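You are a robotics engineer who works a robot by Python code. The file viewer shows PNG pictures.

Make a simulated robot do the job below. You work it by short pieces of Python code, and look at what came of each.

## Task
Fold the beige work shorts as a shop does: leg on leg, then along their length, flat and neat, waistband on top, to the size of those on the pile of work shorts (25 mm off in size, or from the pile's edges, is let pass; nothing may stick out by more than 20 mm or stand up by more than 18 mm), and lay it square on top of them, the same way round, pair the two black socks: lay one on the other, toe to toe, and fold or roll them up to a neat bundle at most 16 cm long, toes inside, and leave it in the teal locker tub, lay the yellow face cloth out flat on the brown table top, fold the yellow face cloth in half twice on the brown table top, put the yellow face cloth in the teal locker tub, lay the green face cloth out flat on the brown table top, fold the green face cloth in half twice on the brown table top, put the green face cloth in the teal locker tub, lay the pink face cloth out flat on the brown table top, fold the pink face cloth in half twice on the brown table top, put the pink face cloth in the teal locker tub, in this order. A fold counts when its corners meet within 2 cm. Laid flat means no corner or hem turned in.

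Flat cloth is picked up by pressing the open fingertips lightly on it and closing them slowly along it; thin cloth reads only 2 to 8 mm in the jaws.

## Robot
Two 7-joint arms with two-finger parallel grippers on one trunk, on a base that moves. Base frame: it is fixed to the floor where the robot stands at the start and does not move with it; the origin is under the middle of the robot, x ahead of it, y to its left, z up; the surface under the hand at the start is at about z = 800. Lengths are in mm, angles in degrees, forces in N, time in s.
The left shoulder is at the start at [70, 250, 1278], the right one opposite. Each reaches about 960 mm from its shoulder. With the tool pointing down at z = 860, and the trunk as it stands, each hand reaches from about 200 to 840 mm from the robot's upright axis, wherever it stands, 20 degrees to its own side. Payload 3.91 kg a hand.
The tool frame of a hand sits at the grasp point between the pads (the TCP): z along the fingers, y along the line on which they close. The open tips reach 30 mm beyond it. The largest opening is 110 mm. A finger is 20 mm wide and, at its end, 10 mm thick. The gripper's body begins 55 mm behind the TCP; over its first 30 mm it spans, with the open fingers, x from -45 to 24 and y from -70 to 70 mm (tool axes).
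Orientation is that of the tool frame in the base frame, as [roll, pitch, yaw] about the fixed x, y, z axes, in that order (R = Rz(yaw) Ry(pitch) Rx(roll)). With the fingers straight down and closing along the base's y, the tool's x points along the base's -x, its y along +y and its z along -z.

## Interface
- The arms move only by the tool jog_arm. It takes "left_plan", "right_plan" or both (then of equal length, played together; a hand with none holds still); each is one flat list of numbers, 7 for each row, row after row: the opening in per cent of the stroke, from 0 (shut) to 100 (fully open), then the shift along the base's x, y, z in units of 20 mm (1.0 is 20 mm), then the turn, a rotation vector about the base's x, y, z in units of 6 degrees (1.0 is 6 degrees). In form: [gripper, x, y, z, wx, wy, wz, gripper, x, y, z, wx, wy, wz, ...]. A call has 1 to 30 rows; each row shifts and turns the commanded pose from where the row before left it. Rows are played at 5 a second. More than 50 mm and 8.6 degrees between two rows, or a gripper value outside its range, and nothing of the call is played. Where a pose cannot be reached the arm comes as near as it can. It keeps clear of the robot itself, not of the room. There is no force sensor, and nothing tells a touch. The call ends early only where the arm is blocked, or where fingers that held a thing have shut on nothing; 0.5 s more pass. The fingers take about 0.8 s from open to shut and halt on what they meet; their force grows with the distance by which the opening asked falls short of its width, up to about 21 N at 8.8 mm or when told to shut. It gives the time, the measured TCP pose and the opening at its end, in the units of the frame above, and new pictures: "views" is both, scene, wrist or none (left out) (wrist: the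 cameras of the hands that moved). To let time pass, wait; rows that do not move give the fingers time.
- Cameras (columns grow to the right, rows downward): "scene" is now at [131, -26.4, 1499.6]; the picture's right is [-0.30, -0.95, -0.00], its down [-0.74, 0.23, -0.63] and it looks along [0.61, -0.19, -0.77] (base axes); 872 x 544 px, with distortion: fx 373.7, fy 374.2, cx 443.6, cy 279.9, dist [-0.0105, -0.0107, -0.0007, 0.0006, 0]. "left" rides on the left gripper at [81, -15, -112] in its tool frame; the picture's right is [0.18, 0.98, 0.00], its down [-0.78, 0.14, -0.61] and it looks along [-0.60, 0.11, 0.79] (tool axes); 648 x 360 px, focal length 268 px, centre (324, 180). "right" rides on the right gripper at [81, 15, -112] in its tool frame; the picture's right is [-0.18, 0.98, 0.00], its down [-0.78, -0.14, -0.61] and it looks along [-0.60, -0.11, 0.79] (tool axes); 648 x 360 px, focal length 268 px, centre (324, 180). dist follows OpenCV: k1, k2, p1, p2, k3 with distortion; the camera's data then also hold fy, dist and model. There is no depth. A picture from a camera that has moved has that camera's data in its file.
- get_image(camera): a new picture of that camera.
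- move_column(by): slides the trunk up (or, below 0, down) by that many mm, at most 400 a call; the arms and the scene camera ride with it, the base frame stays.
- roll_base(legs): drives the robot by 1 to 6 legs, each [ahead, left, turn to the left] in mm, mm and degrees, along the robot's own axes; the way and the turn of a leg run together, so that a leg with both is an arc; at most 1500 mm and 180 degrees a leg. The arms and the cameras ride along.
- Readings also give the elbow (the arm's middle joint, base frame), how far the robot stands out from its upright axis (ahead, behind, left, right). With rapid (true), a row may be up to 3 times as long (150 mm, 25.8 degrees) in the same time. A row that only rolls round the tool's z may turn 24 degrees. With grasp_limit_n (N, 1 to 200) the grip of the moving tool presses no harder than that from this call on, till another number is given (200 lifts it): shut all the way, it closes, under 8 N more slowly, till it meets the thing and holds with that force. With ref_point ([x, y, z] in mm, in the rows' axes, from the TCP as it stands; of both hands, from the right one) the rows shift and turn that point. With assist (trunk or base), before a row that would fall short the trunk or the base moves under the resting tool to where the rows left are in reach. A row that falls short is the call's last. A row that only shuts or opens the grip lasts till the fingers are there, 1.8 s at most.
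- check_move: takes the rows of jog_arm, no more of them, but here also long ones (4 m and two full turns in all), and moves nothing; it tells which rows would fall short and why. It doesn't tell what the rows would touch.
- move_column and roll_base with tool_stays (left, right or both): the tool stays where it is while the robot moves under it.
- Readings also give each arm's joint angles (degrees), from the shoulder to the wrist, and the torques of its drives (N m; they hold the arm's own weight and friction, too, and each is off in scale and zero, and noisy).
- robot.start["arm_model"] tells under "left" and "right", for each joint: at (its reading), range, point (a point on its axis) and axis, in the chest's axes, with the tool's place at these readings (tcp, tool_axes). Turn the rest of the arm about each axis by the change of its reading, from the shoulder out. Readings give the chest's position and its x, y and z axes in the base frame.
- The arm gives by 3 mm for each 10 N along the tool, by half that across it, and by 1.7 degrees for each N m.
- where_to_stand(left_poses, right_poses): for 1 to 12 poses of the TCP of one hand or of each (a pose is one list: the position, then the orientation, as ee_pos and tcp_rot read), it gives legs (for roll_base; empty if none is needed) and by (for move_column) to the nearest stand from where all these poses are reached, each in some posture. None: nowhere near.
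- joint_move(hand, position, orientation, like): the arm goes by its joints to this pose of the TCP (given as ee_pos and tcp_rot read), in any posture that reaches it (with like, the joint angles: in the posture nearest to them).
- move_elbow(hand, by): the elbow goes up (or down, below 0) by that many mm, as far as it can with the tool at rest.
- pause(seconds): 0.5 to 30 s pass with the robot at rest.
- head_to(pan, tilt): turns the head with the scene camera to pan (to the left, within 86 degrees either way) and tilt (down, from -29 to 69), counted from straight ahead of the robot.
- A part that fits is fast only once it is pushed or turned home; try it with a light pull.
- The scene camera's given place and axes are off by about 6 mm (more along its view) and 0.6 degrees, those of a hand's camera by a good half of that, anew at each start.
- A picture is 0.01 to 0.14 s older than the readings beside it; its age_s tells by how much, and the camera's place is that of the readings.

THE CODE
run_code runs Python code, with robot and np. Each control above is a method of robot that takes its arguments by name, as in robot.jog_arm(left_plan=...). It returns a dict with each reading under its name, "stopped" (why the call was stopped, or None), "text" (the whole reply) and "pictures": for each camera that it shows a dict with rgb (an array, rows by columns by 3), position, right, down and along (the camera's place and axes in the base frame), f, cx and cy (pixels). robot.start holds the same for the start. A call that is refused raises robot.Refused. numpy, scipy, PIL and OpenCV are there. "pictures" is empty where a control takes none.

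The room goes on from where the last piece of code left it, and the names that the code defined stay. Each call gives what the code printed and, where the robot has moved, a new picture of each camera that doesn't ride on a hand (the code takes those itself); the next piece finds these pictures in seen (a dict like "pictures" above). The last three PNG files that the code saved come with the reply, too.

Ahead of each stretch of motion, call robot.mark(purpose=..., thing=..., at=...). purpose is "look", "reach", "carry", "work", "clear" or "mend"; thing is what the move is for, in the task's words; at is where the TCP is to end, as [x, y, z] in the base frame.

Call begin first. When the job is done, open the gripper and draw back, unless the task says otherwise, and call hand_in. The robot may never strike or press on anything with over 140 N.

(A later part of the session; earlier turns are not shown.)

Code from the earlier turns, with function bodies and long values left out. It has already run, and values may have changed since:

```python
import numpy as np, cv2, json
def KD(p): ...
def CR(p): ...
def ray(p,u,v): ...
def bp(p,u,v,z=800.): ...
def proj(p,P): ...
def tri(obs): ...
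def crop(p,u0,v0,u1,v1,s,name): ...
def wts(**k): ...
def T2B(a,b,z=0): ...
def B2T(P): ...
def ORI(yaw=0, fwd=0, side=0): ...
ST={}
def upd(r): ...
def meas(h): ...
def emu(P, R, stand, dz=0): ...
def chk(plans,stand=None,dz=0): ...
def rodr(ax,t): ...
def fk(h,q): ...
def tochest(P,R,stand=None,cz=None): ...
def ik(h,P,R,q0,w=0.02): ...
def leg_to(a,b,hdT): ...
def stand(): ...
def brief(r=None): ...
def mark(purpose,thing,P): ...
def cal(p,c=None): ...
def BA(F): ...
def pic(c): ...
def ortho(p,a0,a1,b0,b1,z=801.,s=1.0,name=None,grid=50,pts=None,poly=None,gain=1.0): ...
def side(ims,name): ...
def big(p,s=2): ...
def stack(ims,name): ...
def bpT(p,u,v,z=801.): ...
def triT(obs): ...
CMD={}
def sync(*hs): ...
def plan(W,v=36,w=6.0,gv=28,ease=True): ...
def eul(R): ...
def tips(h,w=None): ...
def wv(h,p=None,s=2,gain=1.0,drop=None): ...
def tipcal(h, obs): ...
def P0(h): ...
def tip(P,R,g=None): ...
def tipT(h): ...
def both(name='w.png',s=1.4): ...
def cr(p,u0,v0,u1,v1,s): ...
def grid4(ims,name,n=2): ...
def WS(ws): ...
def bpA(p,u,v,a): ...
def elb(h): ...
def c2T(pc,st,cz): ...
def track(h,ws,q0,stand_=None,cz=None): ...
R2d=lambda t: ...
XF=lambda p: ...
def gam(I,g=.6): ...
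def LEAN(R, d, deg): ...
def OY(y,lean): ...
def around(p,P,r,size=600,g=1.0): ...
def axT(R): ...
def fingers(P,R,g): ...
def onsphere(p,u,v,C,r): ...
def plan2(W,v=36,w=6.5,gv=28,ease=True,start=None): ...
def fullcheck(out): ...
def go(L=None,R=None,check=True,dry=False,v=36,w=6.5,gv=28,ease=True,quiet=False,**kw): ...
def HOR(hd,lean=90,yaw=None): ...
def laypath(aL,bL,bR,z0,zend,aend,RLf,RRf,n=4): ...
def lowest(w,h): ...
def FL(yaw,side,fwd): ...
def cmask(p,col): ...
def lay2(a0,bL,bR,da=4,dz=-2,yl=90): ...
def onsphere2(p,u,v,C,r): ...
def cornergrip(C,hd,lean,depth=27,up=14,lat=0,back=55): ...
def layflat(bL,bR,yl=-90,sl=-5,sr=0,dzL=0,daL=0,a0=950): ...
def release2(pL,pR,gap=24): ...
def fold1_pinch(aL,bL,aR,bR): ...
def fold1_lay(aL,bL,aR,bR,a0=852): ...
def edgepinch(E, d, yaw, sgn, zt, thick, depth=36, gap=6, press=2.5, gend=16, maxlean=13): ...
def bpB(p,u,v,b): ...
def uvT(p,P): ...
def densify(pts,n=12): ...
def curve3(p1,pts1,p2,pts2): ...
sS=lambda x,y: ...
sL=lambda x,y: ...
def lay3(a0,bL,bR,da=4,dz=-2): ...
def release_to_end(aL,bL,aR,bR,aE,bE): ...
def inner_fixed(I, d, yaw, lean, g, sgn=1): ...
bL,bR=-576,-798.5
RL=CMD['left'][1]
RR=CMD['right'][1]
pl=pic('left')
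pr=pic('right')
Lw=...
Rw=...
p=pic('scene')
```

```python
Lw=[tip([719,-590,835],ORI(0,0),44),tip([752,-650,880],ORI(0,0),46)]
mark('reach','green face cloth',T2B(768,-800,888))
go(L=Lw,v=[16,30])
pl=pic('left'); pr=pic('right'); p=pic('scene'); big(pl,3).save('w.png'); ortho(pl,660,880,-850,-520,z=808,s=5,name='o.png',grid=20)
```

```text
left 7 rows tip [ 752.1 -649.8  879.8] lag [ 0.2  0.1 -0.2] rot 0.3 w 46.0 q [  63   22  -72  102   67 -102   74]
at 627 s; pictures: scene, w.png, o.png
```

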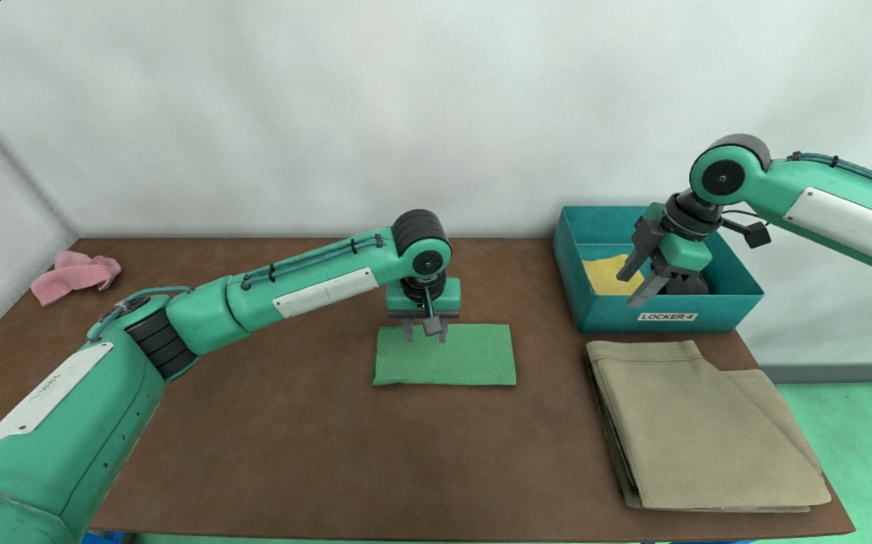

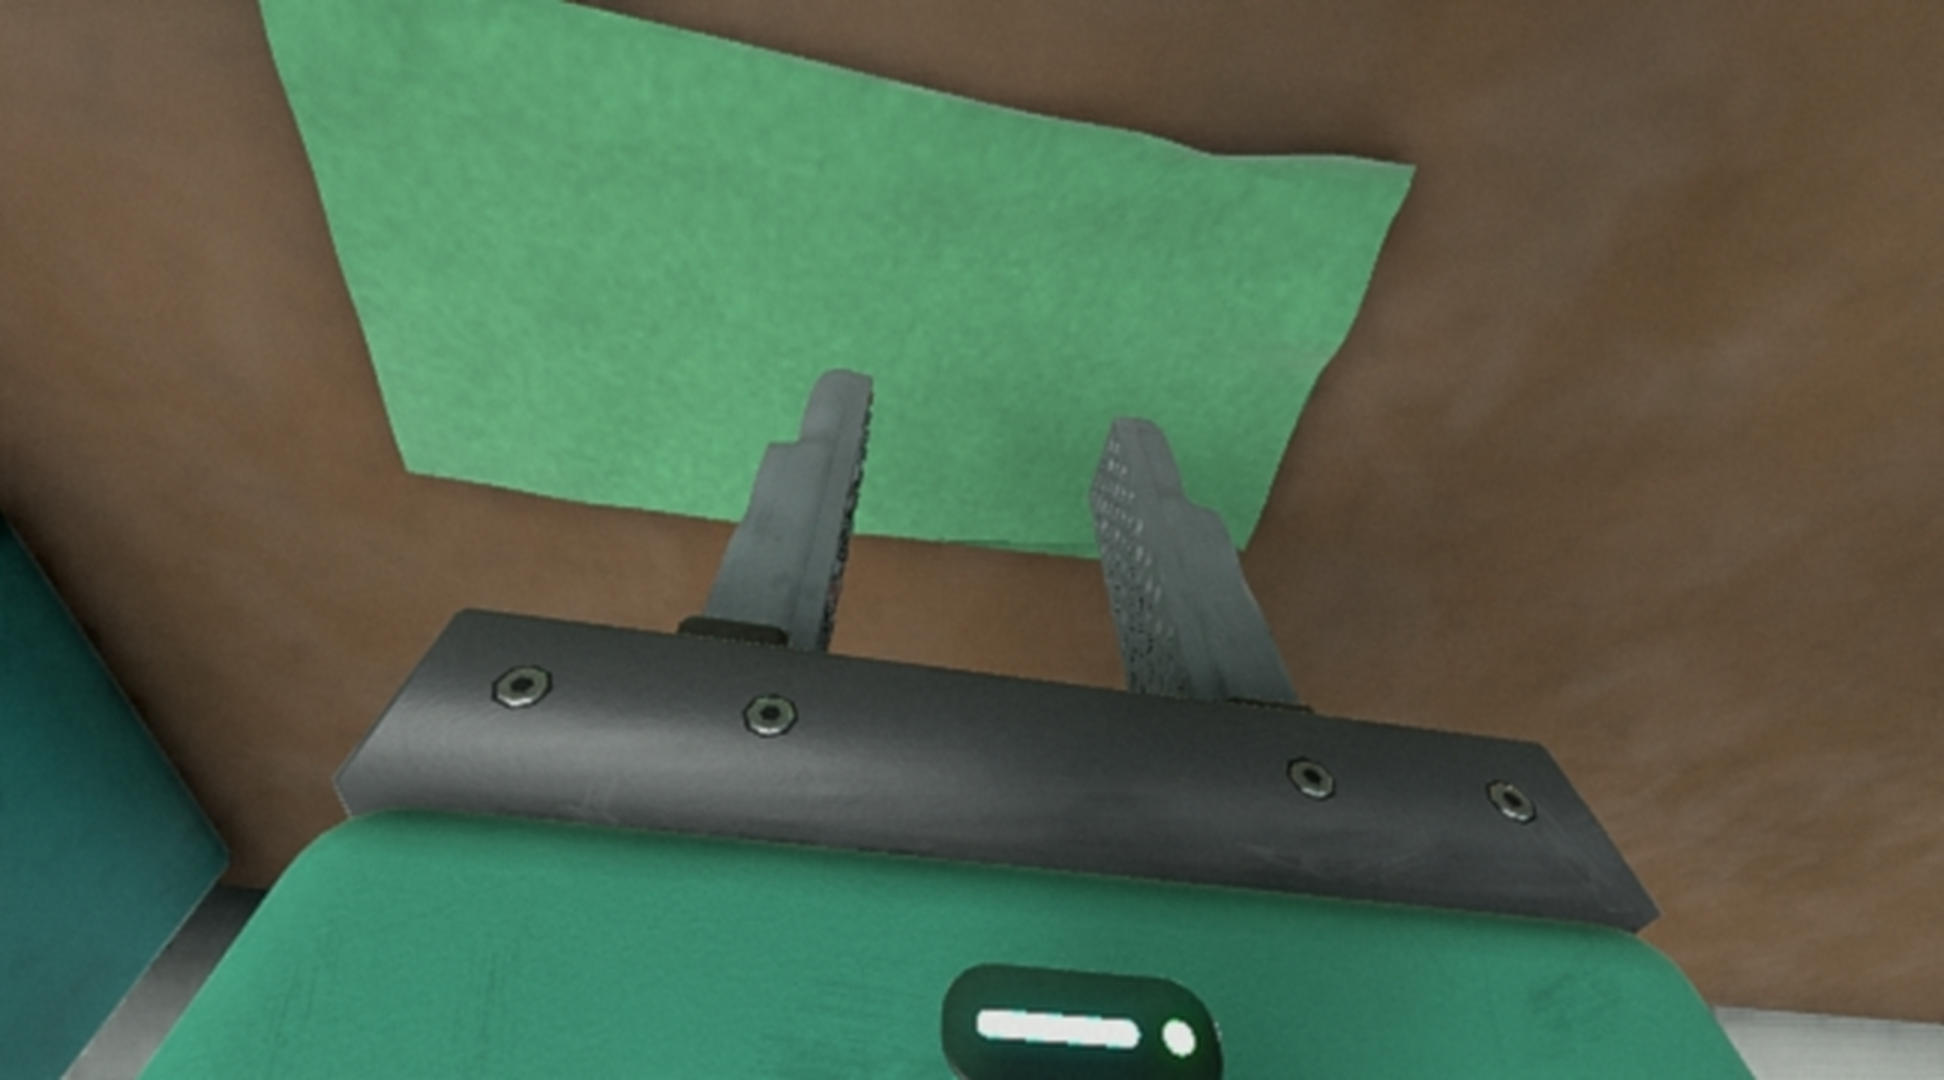

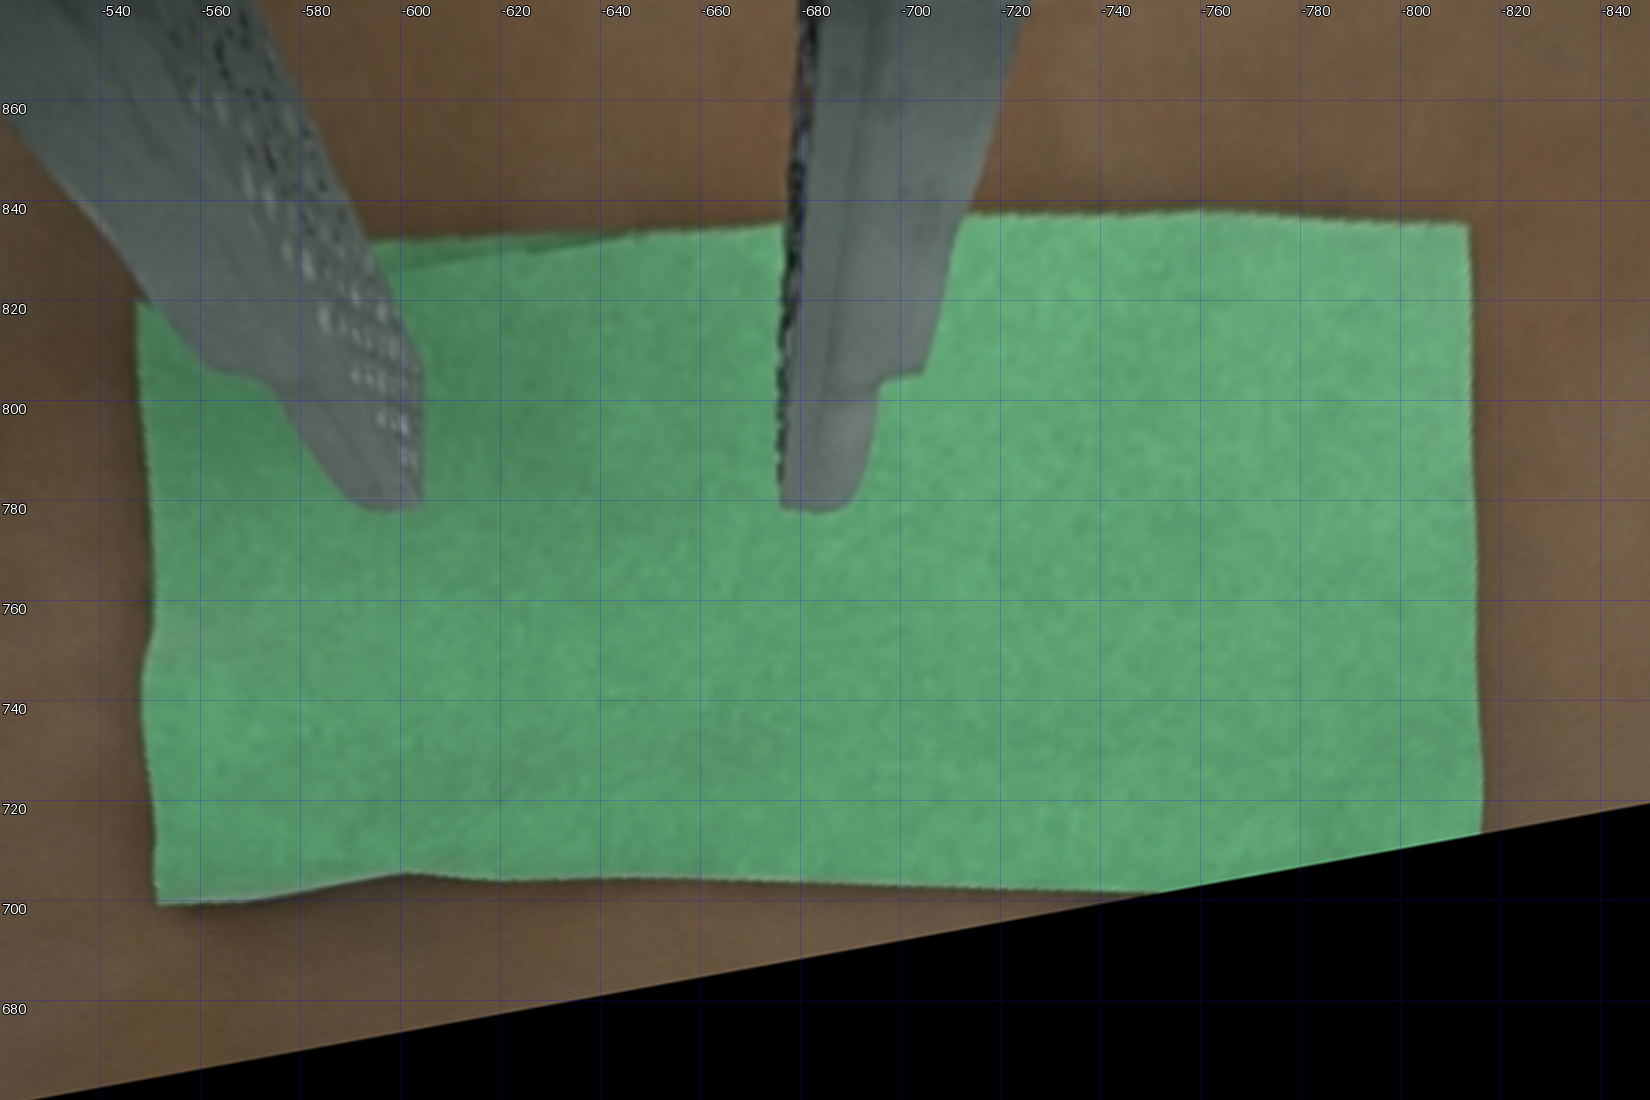

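```python
pl_a=pl
W=edgepinch([766,-817],[0,1],0,+1,801.5,4.6,depth=40,gap=6,gend=18)
go(L=[tip([764,-770,872],OY(0,-2),46),tip([766,W[0][0][1],838],W[0][1],46)],v=[34,20])
pl=pic('left'); pr=pic('right'); both(); ortho(pl,680,860,-860,-720,z=807,s=6,name='o.png',grid=20)
```

```text
left 8 rows tip [ 766.1 -799.3  837.4] lag [ 0.1  0.5 -0.6] rot 0.3 w 46.0 q [  64   -2  -79   78   61 -100   76]
at 629 s; pictures: scene, w.png, o.png
```

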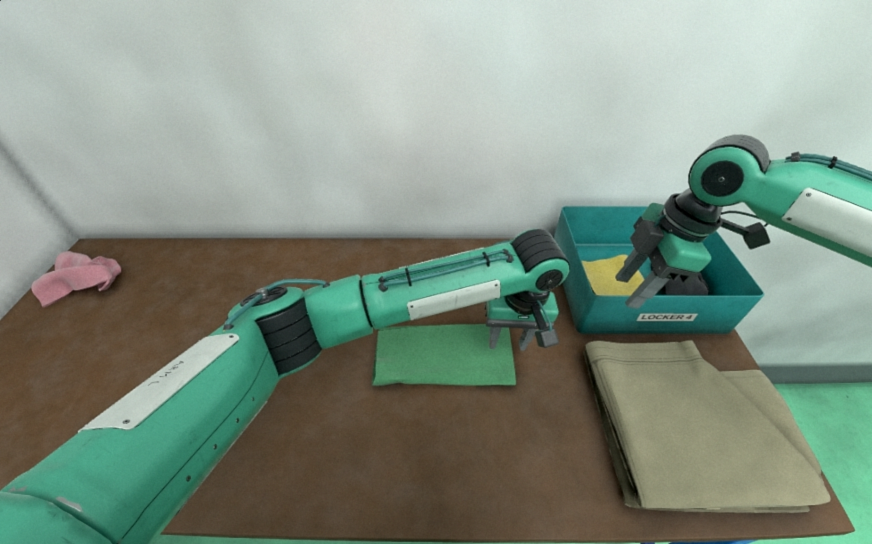

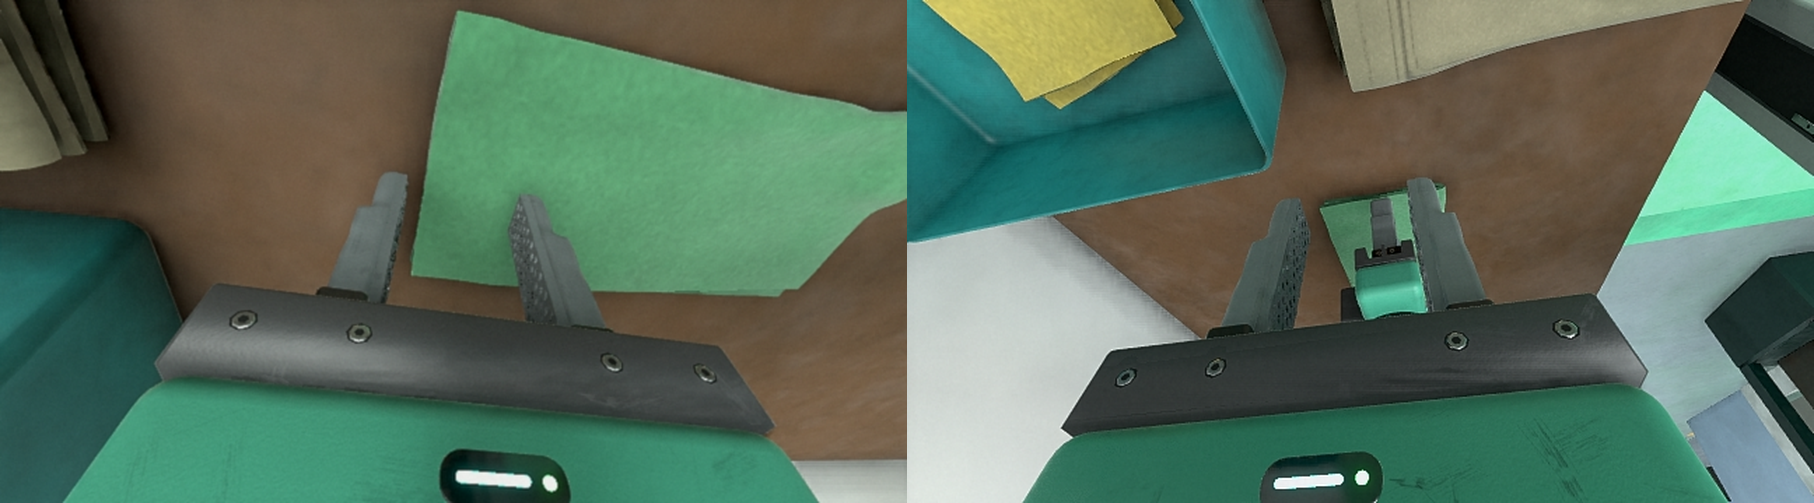

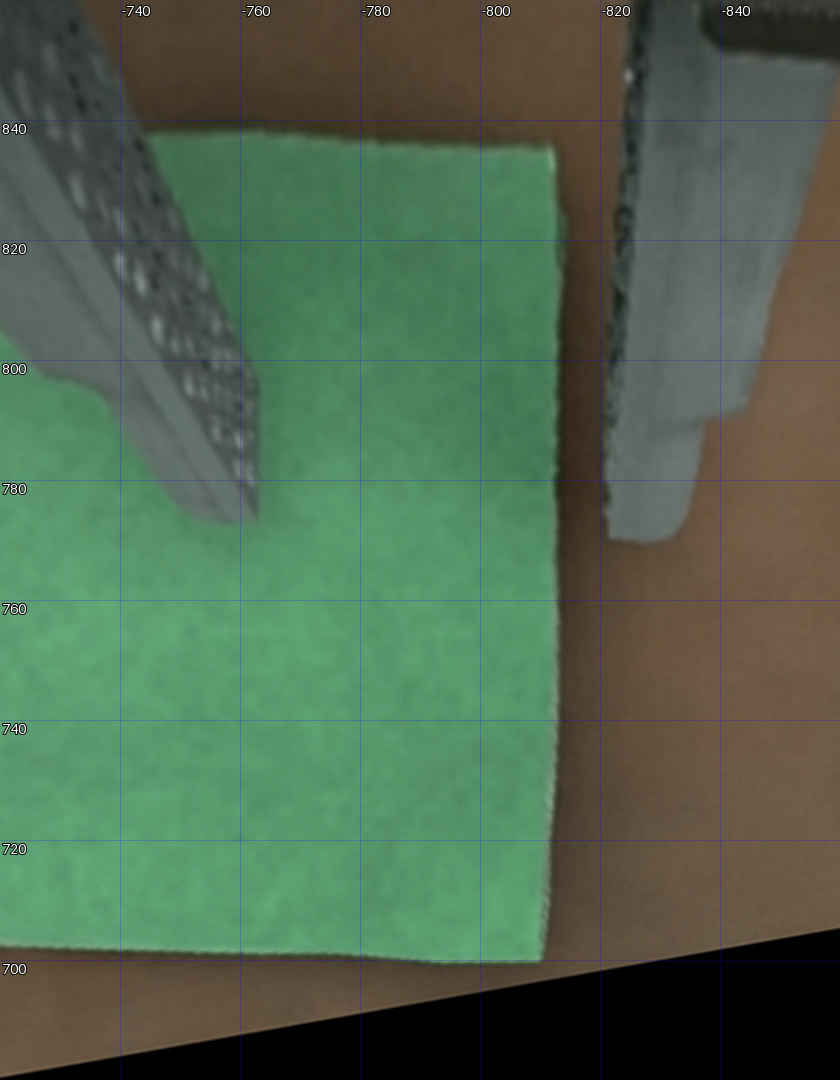

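```python
print('B2',bpT(pl,797/1.4,289.5/1.4,808),'B1',bpT(pl,779/1.4,296/1.4,804.5))
W=edgepinch([766,-814.7],[0,1],0,+1,801.5,4.6,depth=40,gap=6,gend=18)
mark('work','green face cloth',T2B(*tip(*W[2])[0]))
go(L=[tip([766,W[0][0][1],815],W[0][1],46),tip(*W[0])],v=[16,7])
go(L=[tip(*W[1]),tip(*W[2]),(None,None,0)],v=6,gv=5,ease=False)
pl=pic('left'); pr=pic('right'); side([cr(pl,220,0,460,230,4),cr(pr,270,110,410,240,6.5)],'w.png')
```

```text
B2 [ 819.5 -546.1  808. ] B1 [ 829.7 -549.4  804.5]
left 5 rows tip [ 766.2 -796.9  802.6] lag [0.2 0.7 1.3] rot 0.4 w 46.0 q [ 62  -2 -80  76  59 -97  74]
left 7 rows tip [ 766.3 -783.8  803.7] lag [ 0.2 -0.2  2.4] rot 0.3 w 12.5 q [  63   -2  -82   75   58 -100   74]
at 632 s; pictures: scene, w.png
```

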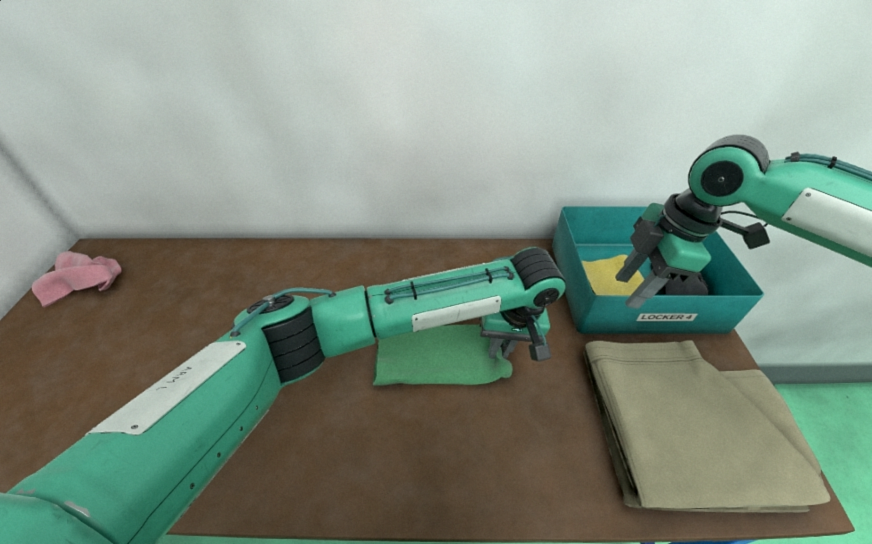

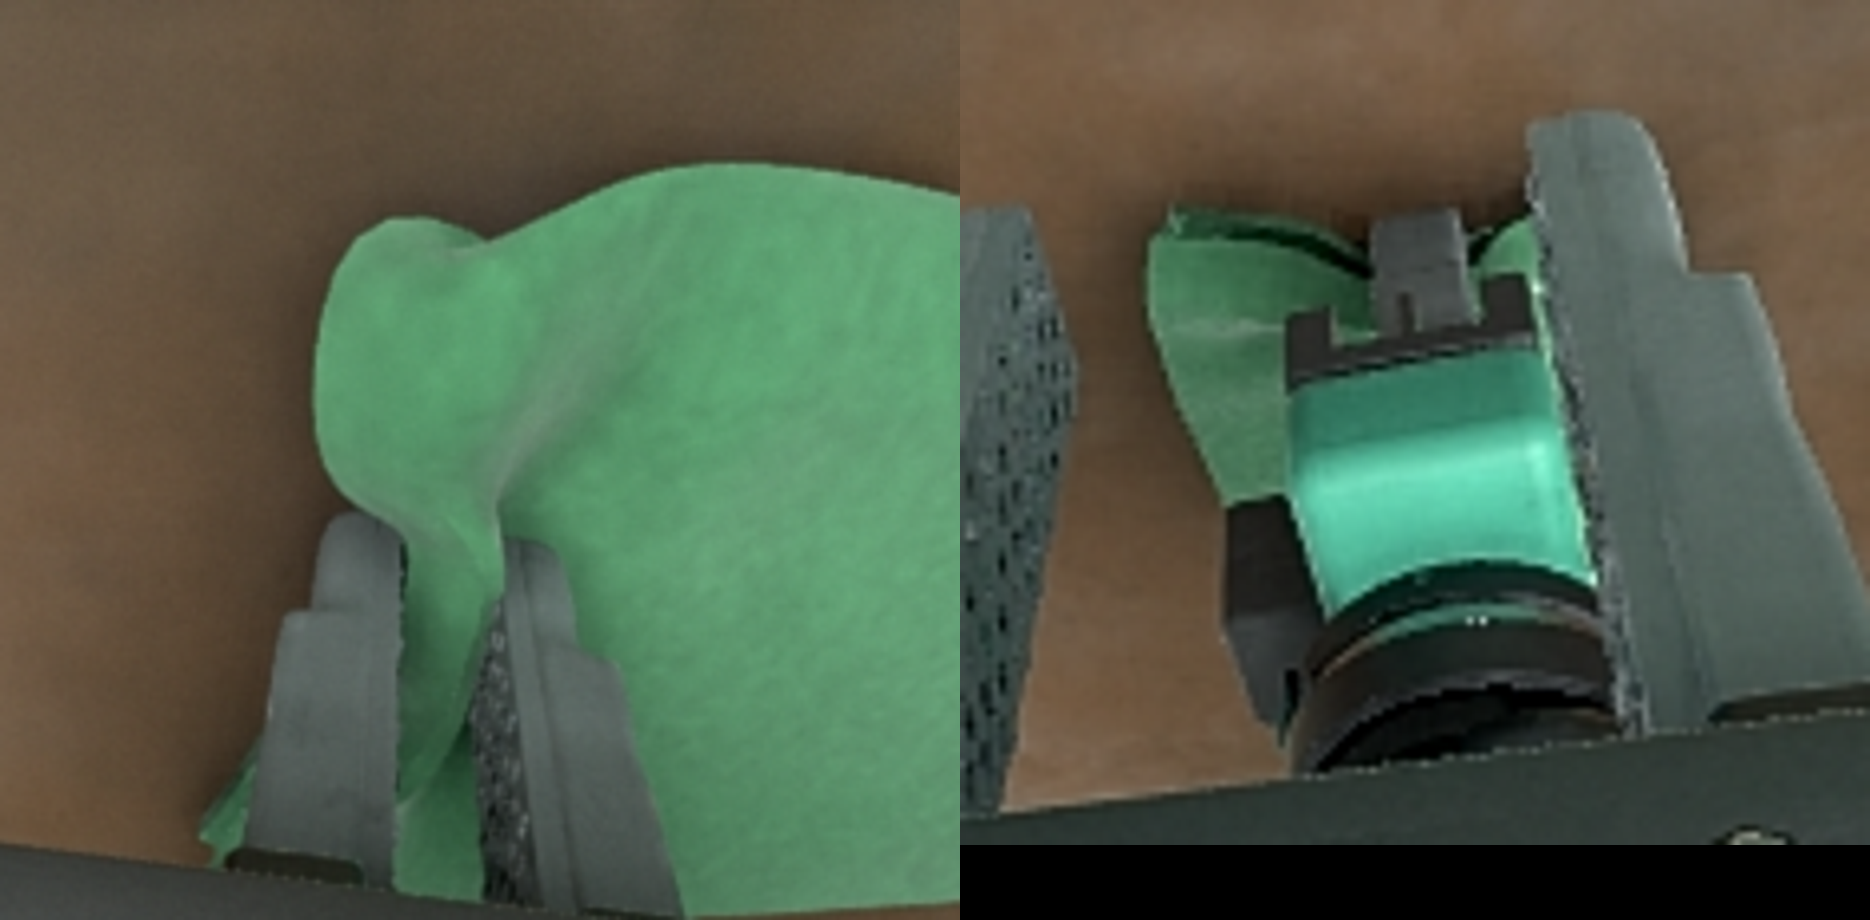

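```python
arc=[(766,-765,858,-4),(765,-723,888,6),(764,-679,899,18),(762,-623,877,34),(761,-595,848,43)]
Lw=[tip([a,b,z],OY(0,l)) for a,b,z,l in arc]
mark('work','green face cloth',T2B(761,-562,845))
go(L=Lw,v=[14,20,22,22,18])
pl=pic('left'); pr=pic('right'); p=pic('scene'); side([big(pl,1.8),cr(p,340,280,480,410,5)],'w.png'); ortho(p,660,880,-760,-480,z=812,s=5,name='o.png',grid=20)
```

```text
left 17 rows tip [ 761.3 -594.3  847.7] lag [ 0.3  0.6 -0.2] rot 0.3 w 12.9 q [ 40  41 -52 104  85 -67  44]
at 637 s; pictures: scene, w.png, o.png
```

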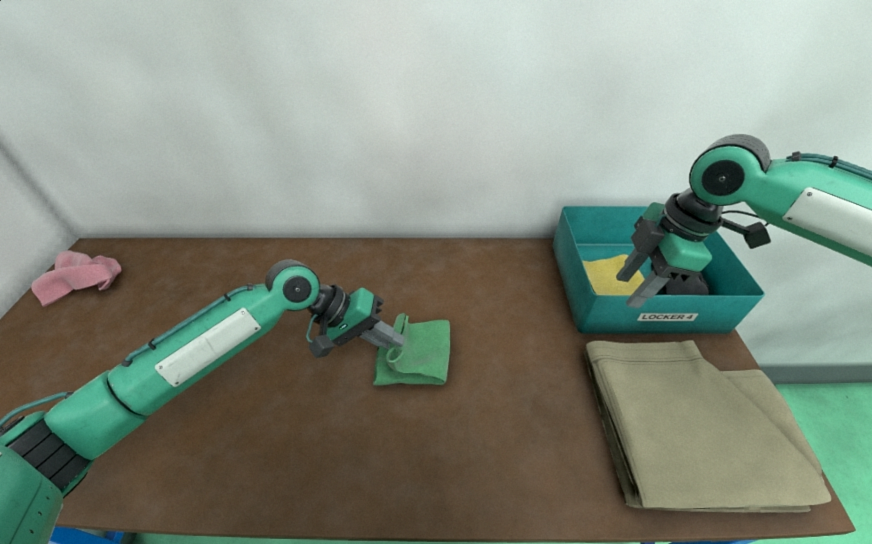

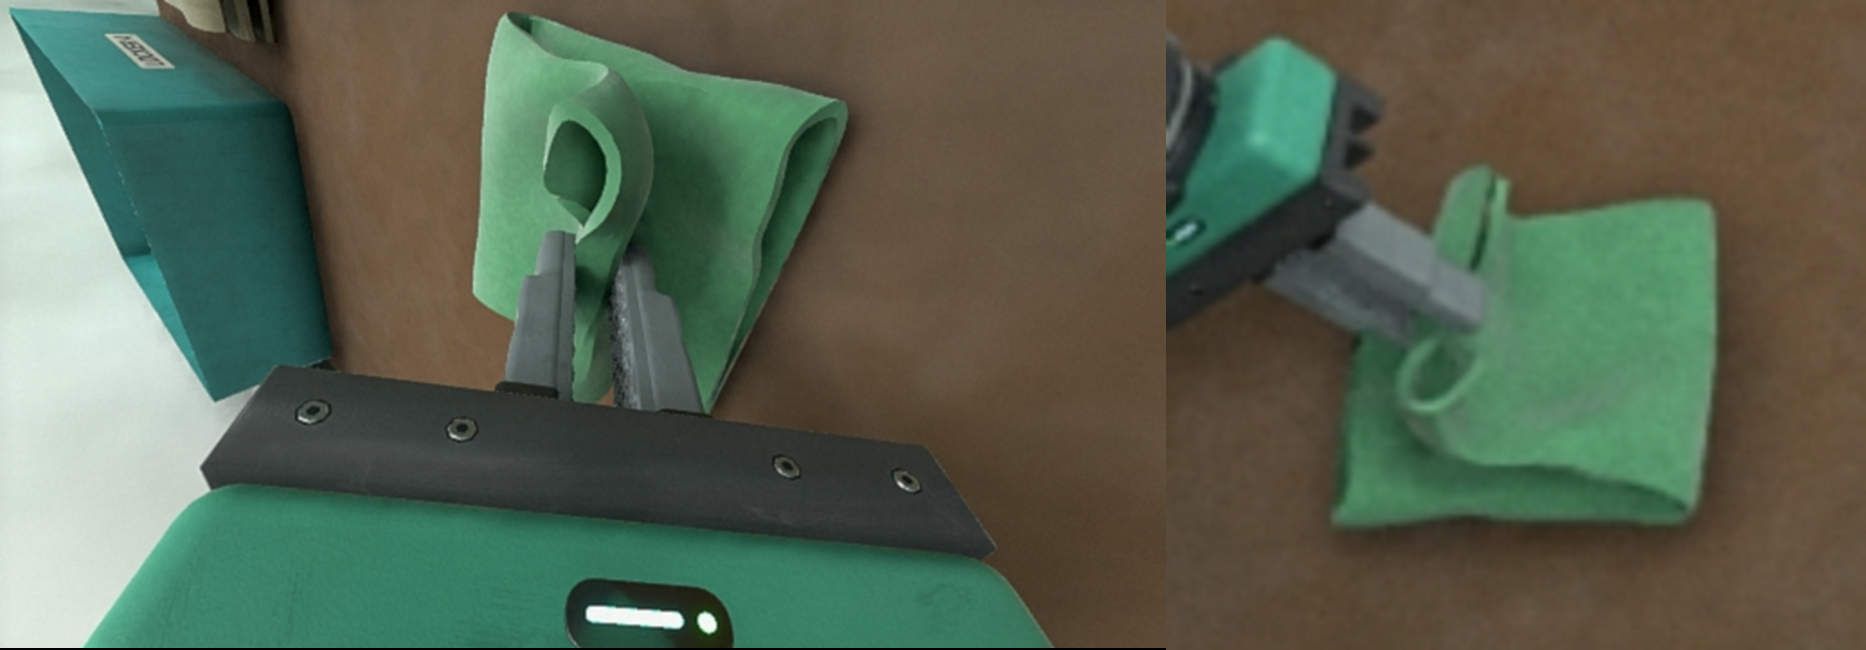

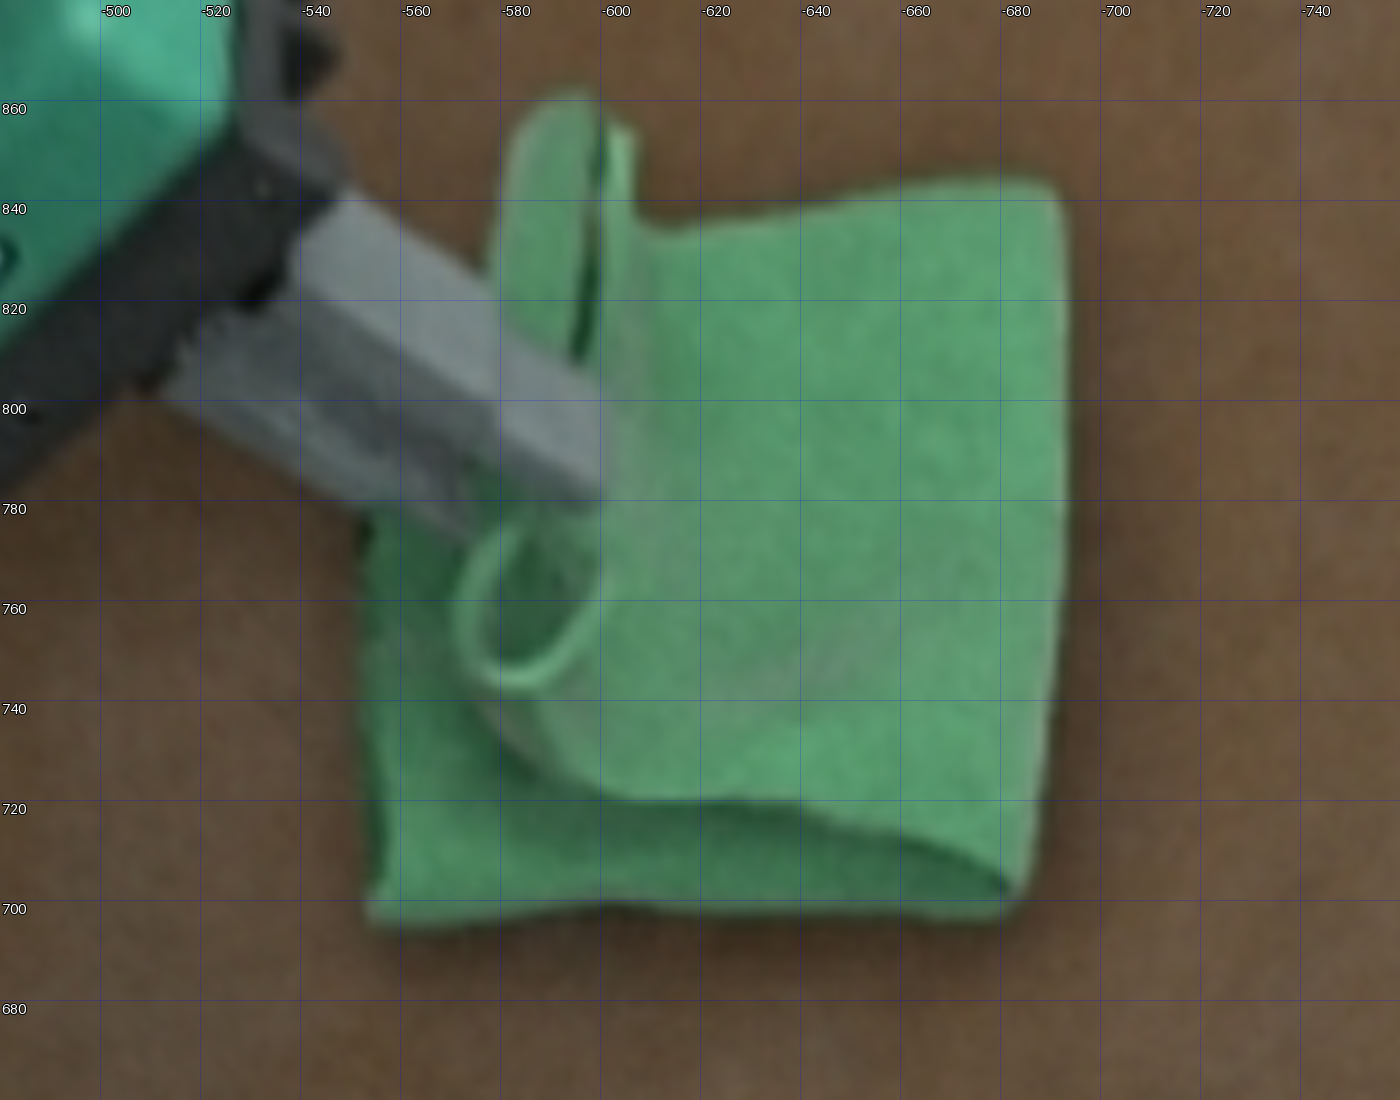

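```python
go(L=[tip([761,-585,833],OY(0,45)),tip([761,-581,824],OY(0,46))],v=10)
pl0=pic('left')
mark('clear','green face cloth',T2B(762,-498,884))
go(L=[tip([761,-589,832],OY(0,46),32),tip([752,-545,832],OY(0,46),32),tip([762,-519,862],OY(0,42),32)],v=[6,16,22],gv=7)
pl=pic('left'); pr=pic('right'); p=pic('scene'); side([cr(pl0,220,0,500,260,3),cr(pl,180,0,460,260,3.6)],'w.png'); ortho(p,660,880,-760,-480,z=815,s=5,name='o.png',grid=20)
```

```text
left 5 rows tip [ 760.6 -581.   823.9] lag [-0.3 -0.1  0.1] rot 0.4 w 12.9 q [ 36  42 -50 102  88 -64  37]
left 12 rows tip [ 761.5 -517.5  862.2] lag [-0.5  1.5  0.2] rot 0.2 w 32.8 q [ 39  50 -48 105  92 -69  37]
at 641 s; pictures: scene, w.png, o.png
```

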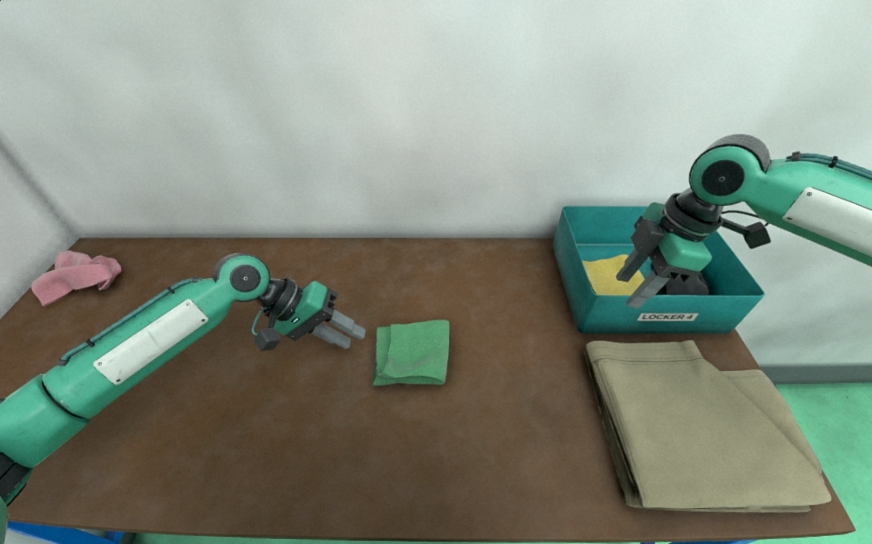

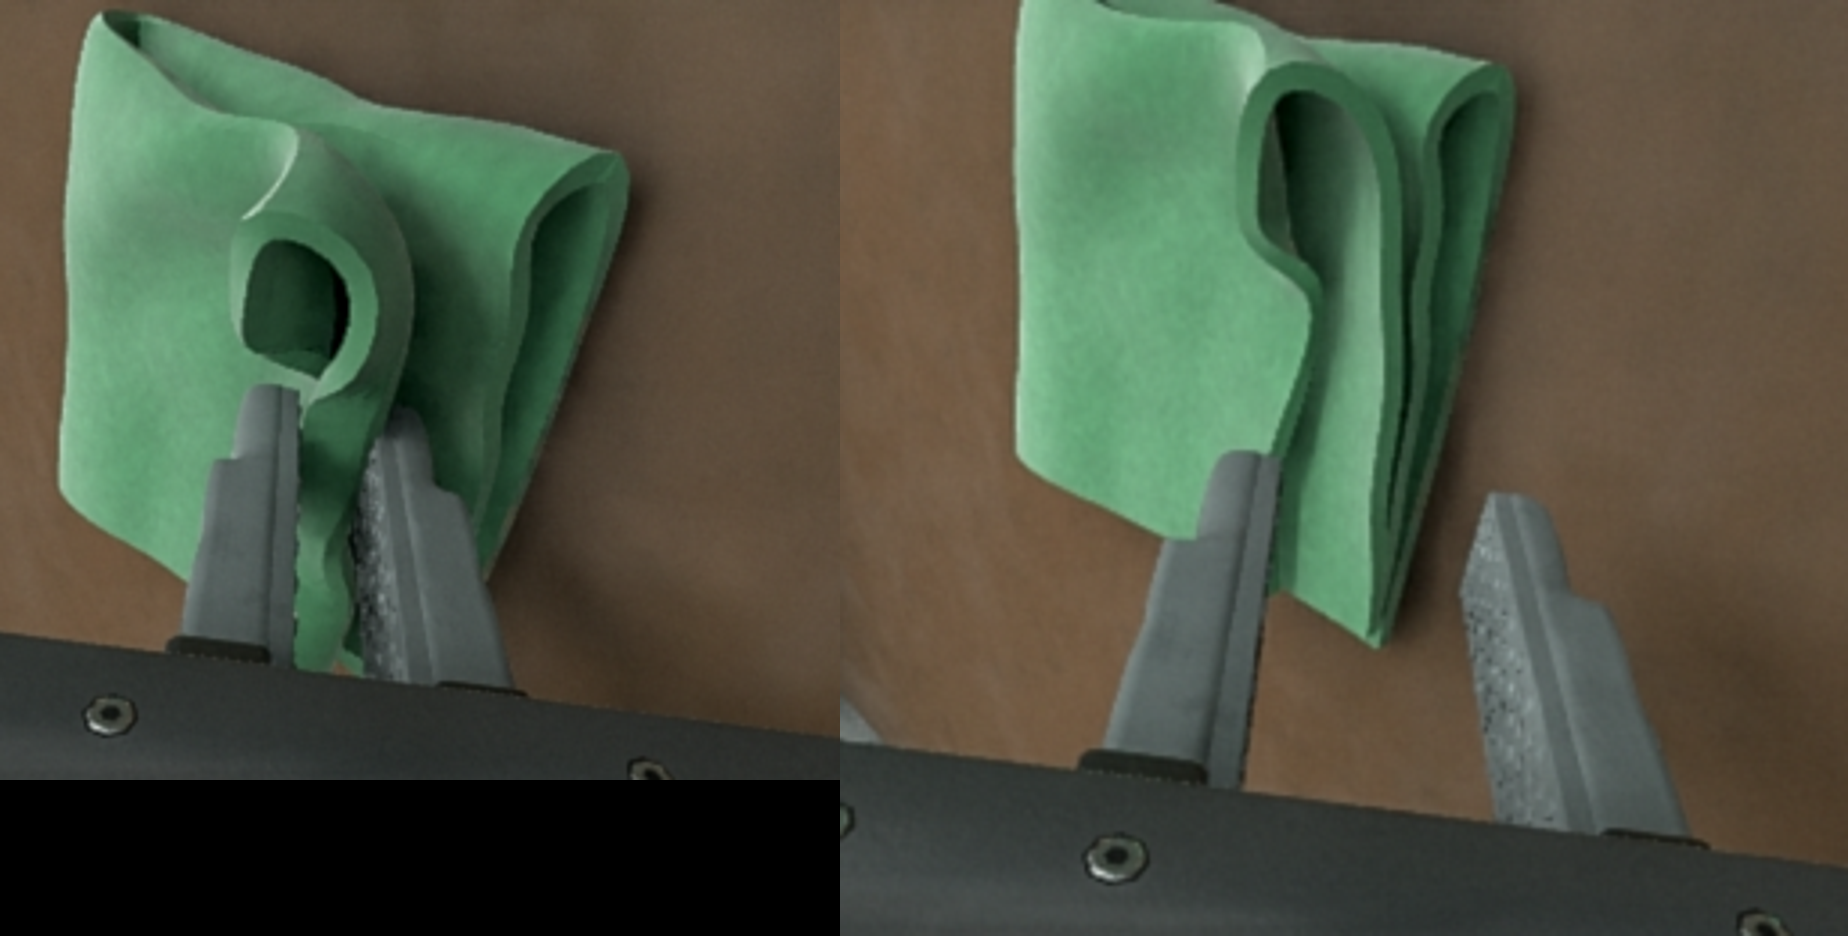

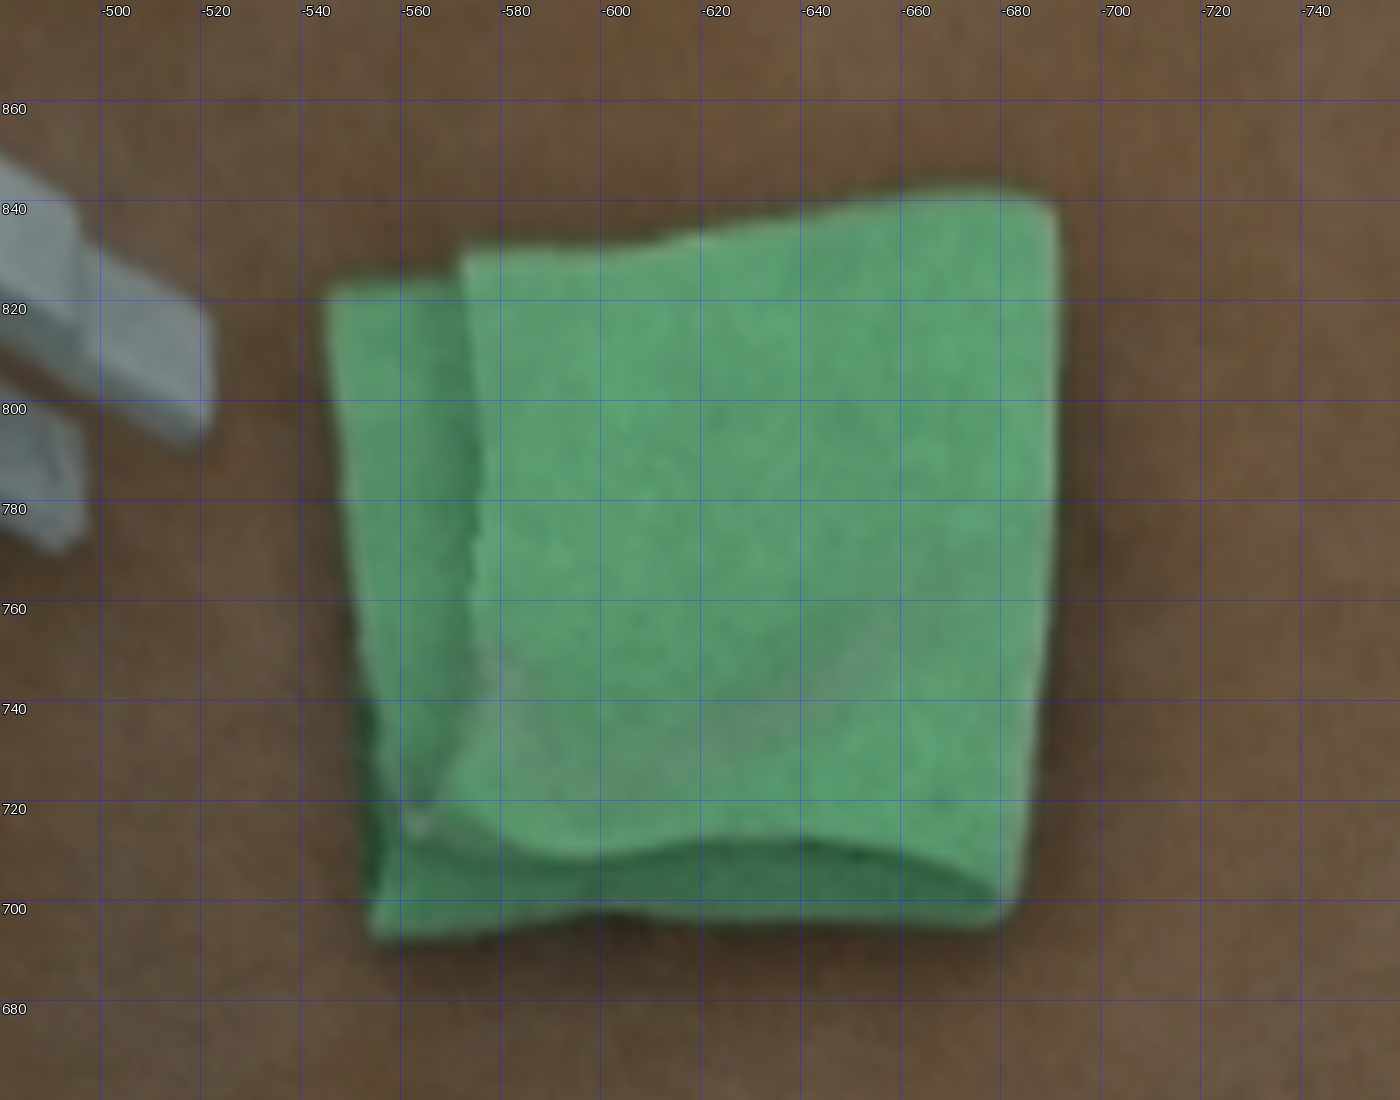

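```python
pl1=pl
Lw=[tip([790,-550,866],OY(0,20),34),tip([812,-580,850],OY(0,0),34)]
mark('work','green face cloth',T2B(*Lw[-1][0]))
go(L=Lw,v=[24,20],w=7)
pl=pic('left'); pr=pic('right'); p=pic('scene'); side([cr(pl,220,0,480,230,4),cr(pr,280,120,420,260,6)],'w.png')
```

```text
left 8 rows tip [ 812.7 -579.3  849.8] lag [ 0.6  0.6 -0.2] rot 0.3 w 32.8 q [ 61  27 -69  94  64 -98  61]
at 644 s; pictures: scene, w.png
```

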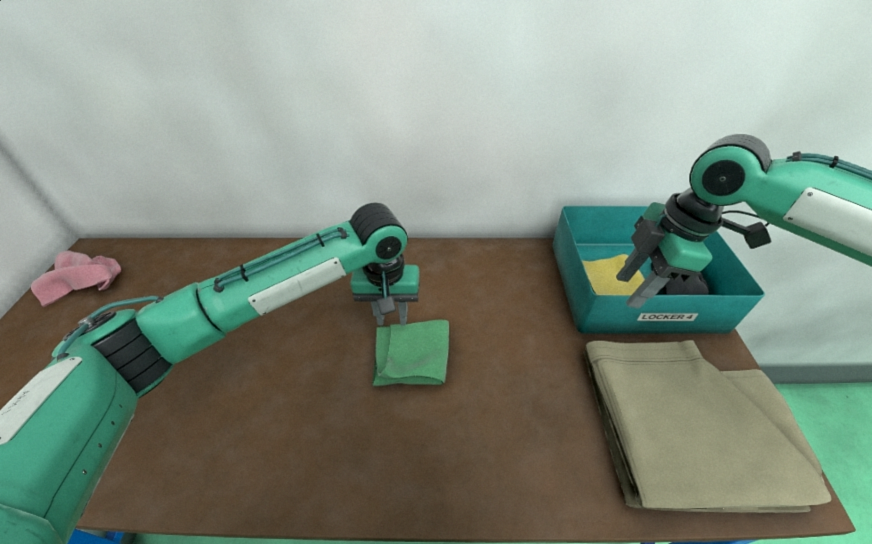

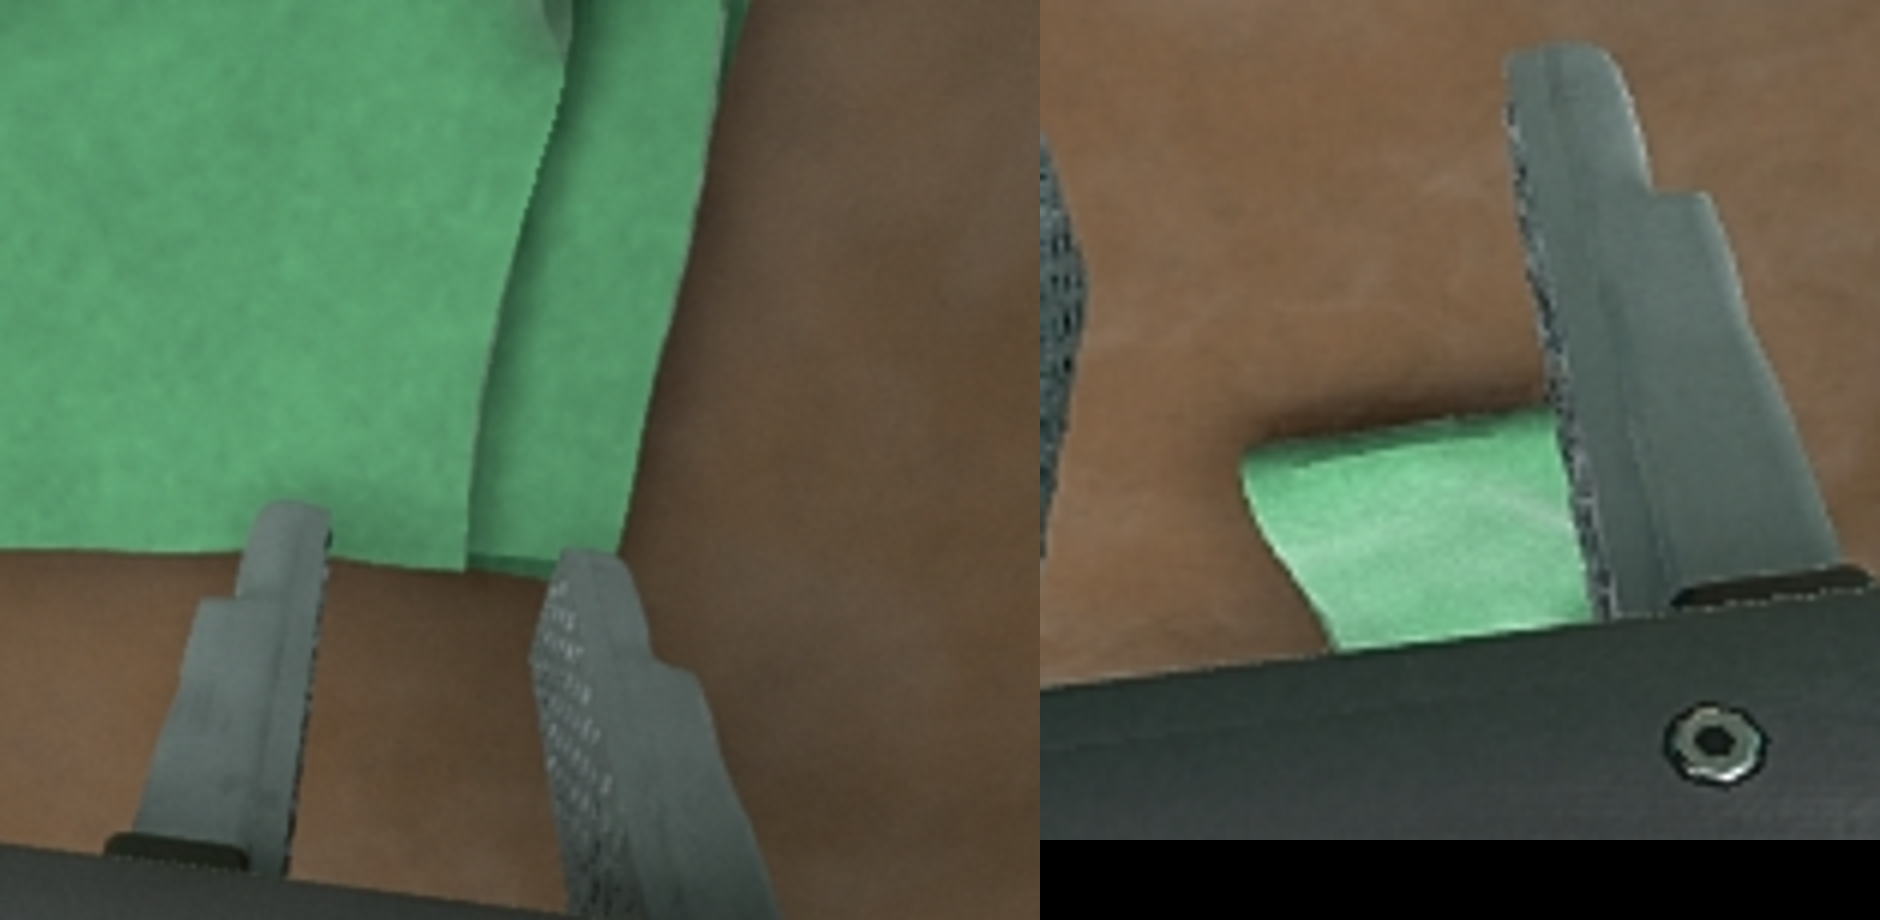

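```python
c1=[(220+u/4,v/4) for u,v in [(468,500),(480,400),(505,290),(540,170)]]
c2=[(180+(u-840)/3.6,v/3.6) for u,v in [(1270,455),(1285,410),(1300,365),(1310,320),(1306,285)]]
for r in curve3(pl,c1,pl1,c2): print('T1 edge',r)
c1=[(220+u/4,v/4) for u,v in [(622,540),(640,450),(665,330),(700,190)]]
c2=[(180+(u-840)/3.6,v/3.6) for u,v in [(1368,642),(1372,560),(1378,470),(1383,380),(1384,280),(1380,190)]]
for r in curve3(pl,c1,pl1,c2): print('T2 edge',r)
print([bpT(pl,220+465/4,571/4,z) for z in (816,820,824,828)], triT([(pl,220+465/4,571/4),(p,*uvT(p,(830,-572,815))+.5)]))
print('T2 corner',[bpT(pl1,180+(1368-840)/3.6,642/3.6,z) for z in (810,813,816)],'T2 far edge',bpT(pl,220+520/4,556/4,813),'B1 far edge',bpT(pl,220+520/4,575/4,805))
```

```text
T1 edge (array([ 796.1, -577. ,  827.7]), array([10.9, 10.9]))
T1 edge (array([ 788.7, -576.9,  825.4]), array([3.4, 3.4]))
T1 edge (array([ 775.8, -575.5,  824.5]), array([0.2, 0.2]))
T1 edge (array([ 759.7, -574.1,  822.4]), array([0.2, 0.2]))
T2 edge (array([ 815.9, -544.2,  817.8]), array([0.3, 0.3]))
T2 edge (array([ 797.8, -546.9,  819. ]), array([0.4, 0.4]))
T2 edge (array([ 778.4, -549.2,  820.2]), array([0.2, 0.2]))
T2 edge (array([ 758. , -551.2,  822.4]), array([0., 0.]))
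[array([ 827.6, -570.3,  816. ]), array([ 825.4, -570.9,  820. ]), array([ 823.2, -571.6,  824. ]), array([ 820.9, -572.2,  828. ])] (array([ 823.6, -572.5,  823.5]), array([1., 1.]))
T2 corner [array([ 828.8, -548.3,  810. ]), array([ 826.1, -546.3,  813. ]), array([ 823.5, -544.3,  816. ])] T2 far edge [ 824.4 -560.4  813. ] B1 far edge [ 832.7 -557.7  805. ]
at 644 s; pictures: none, as the robot has not moved
```

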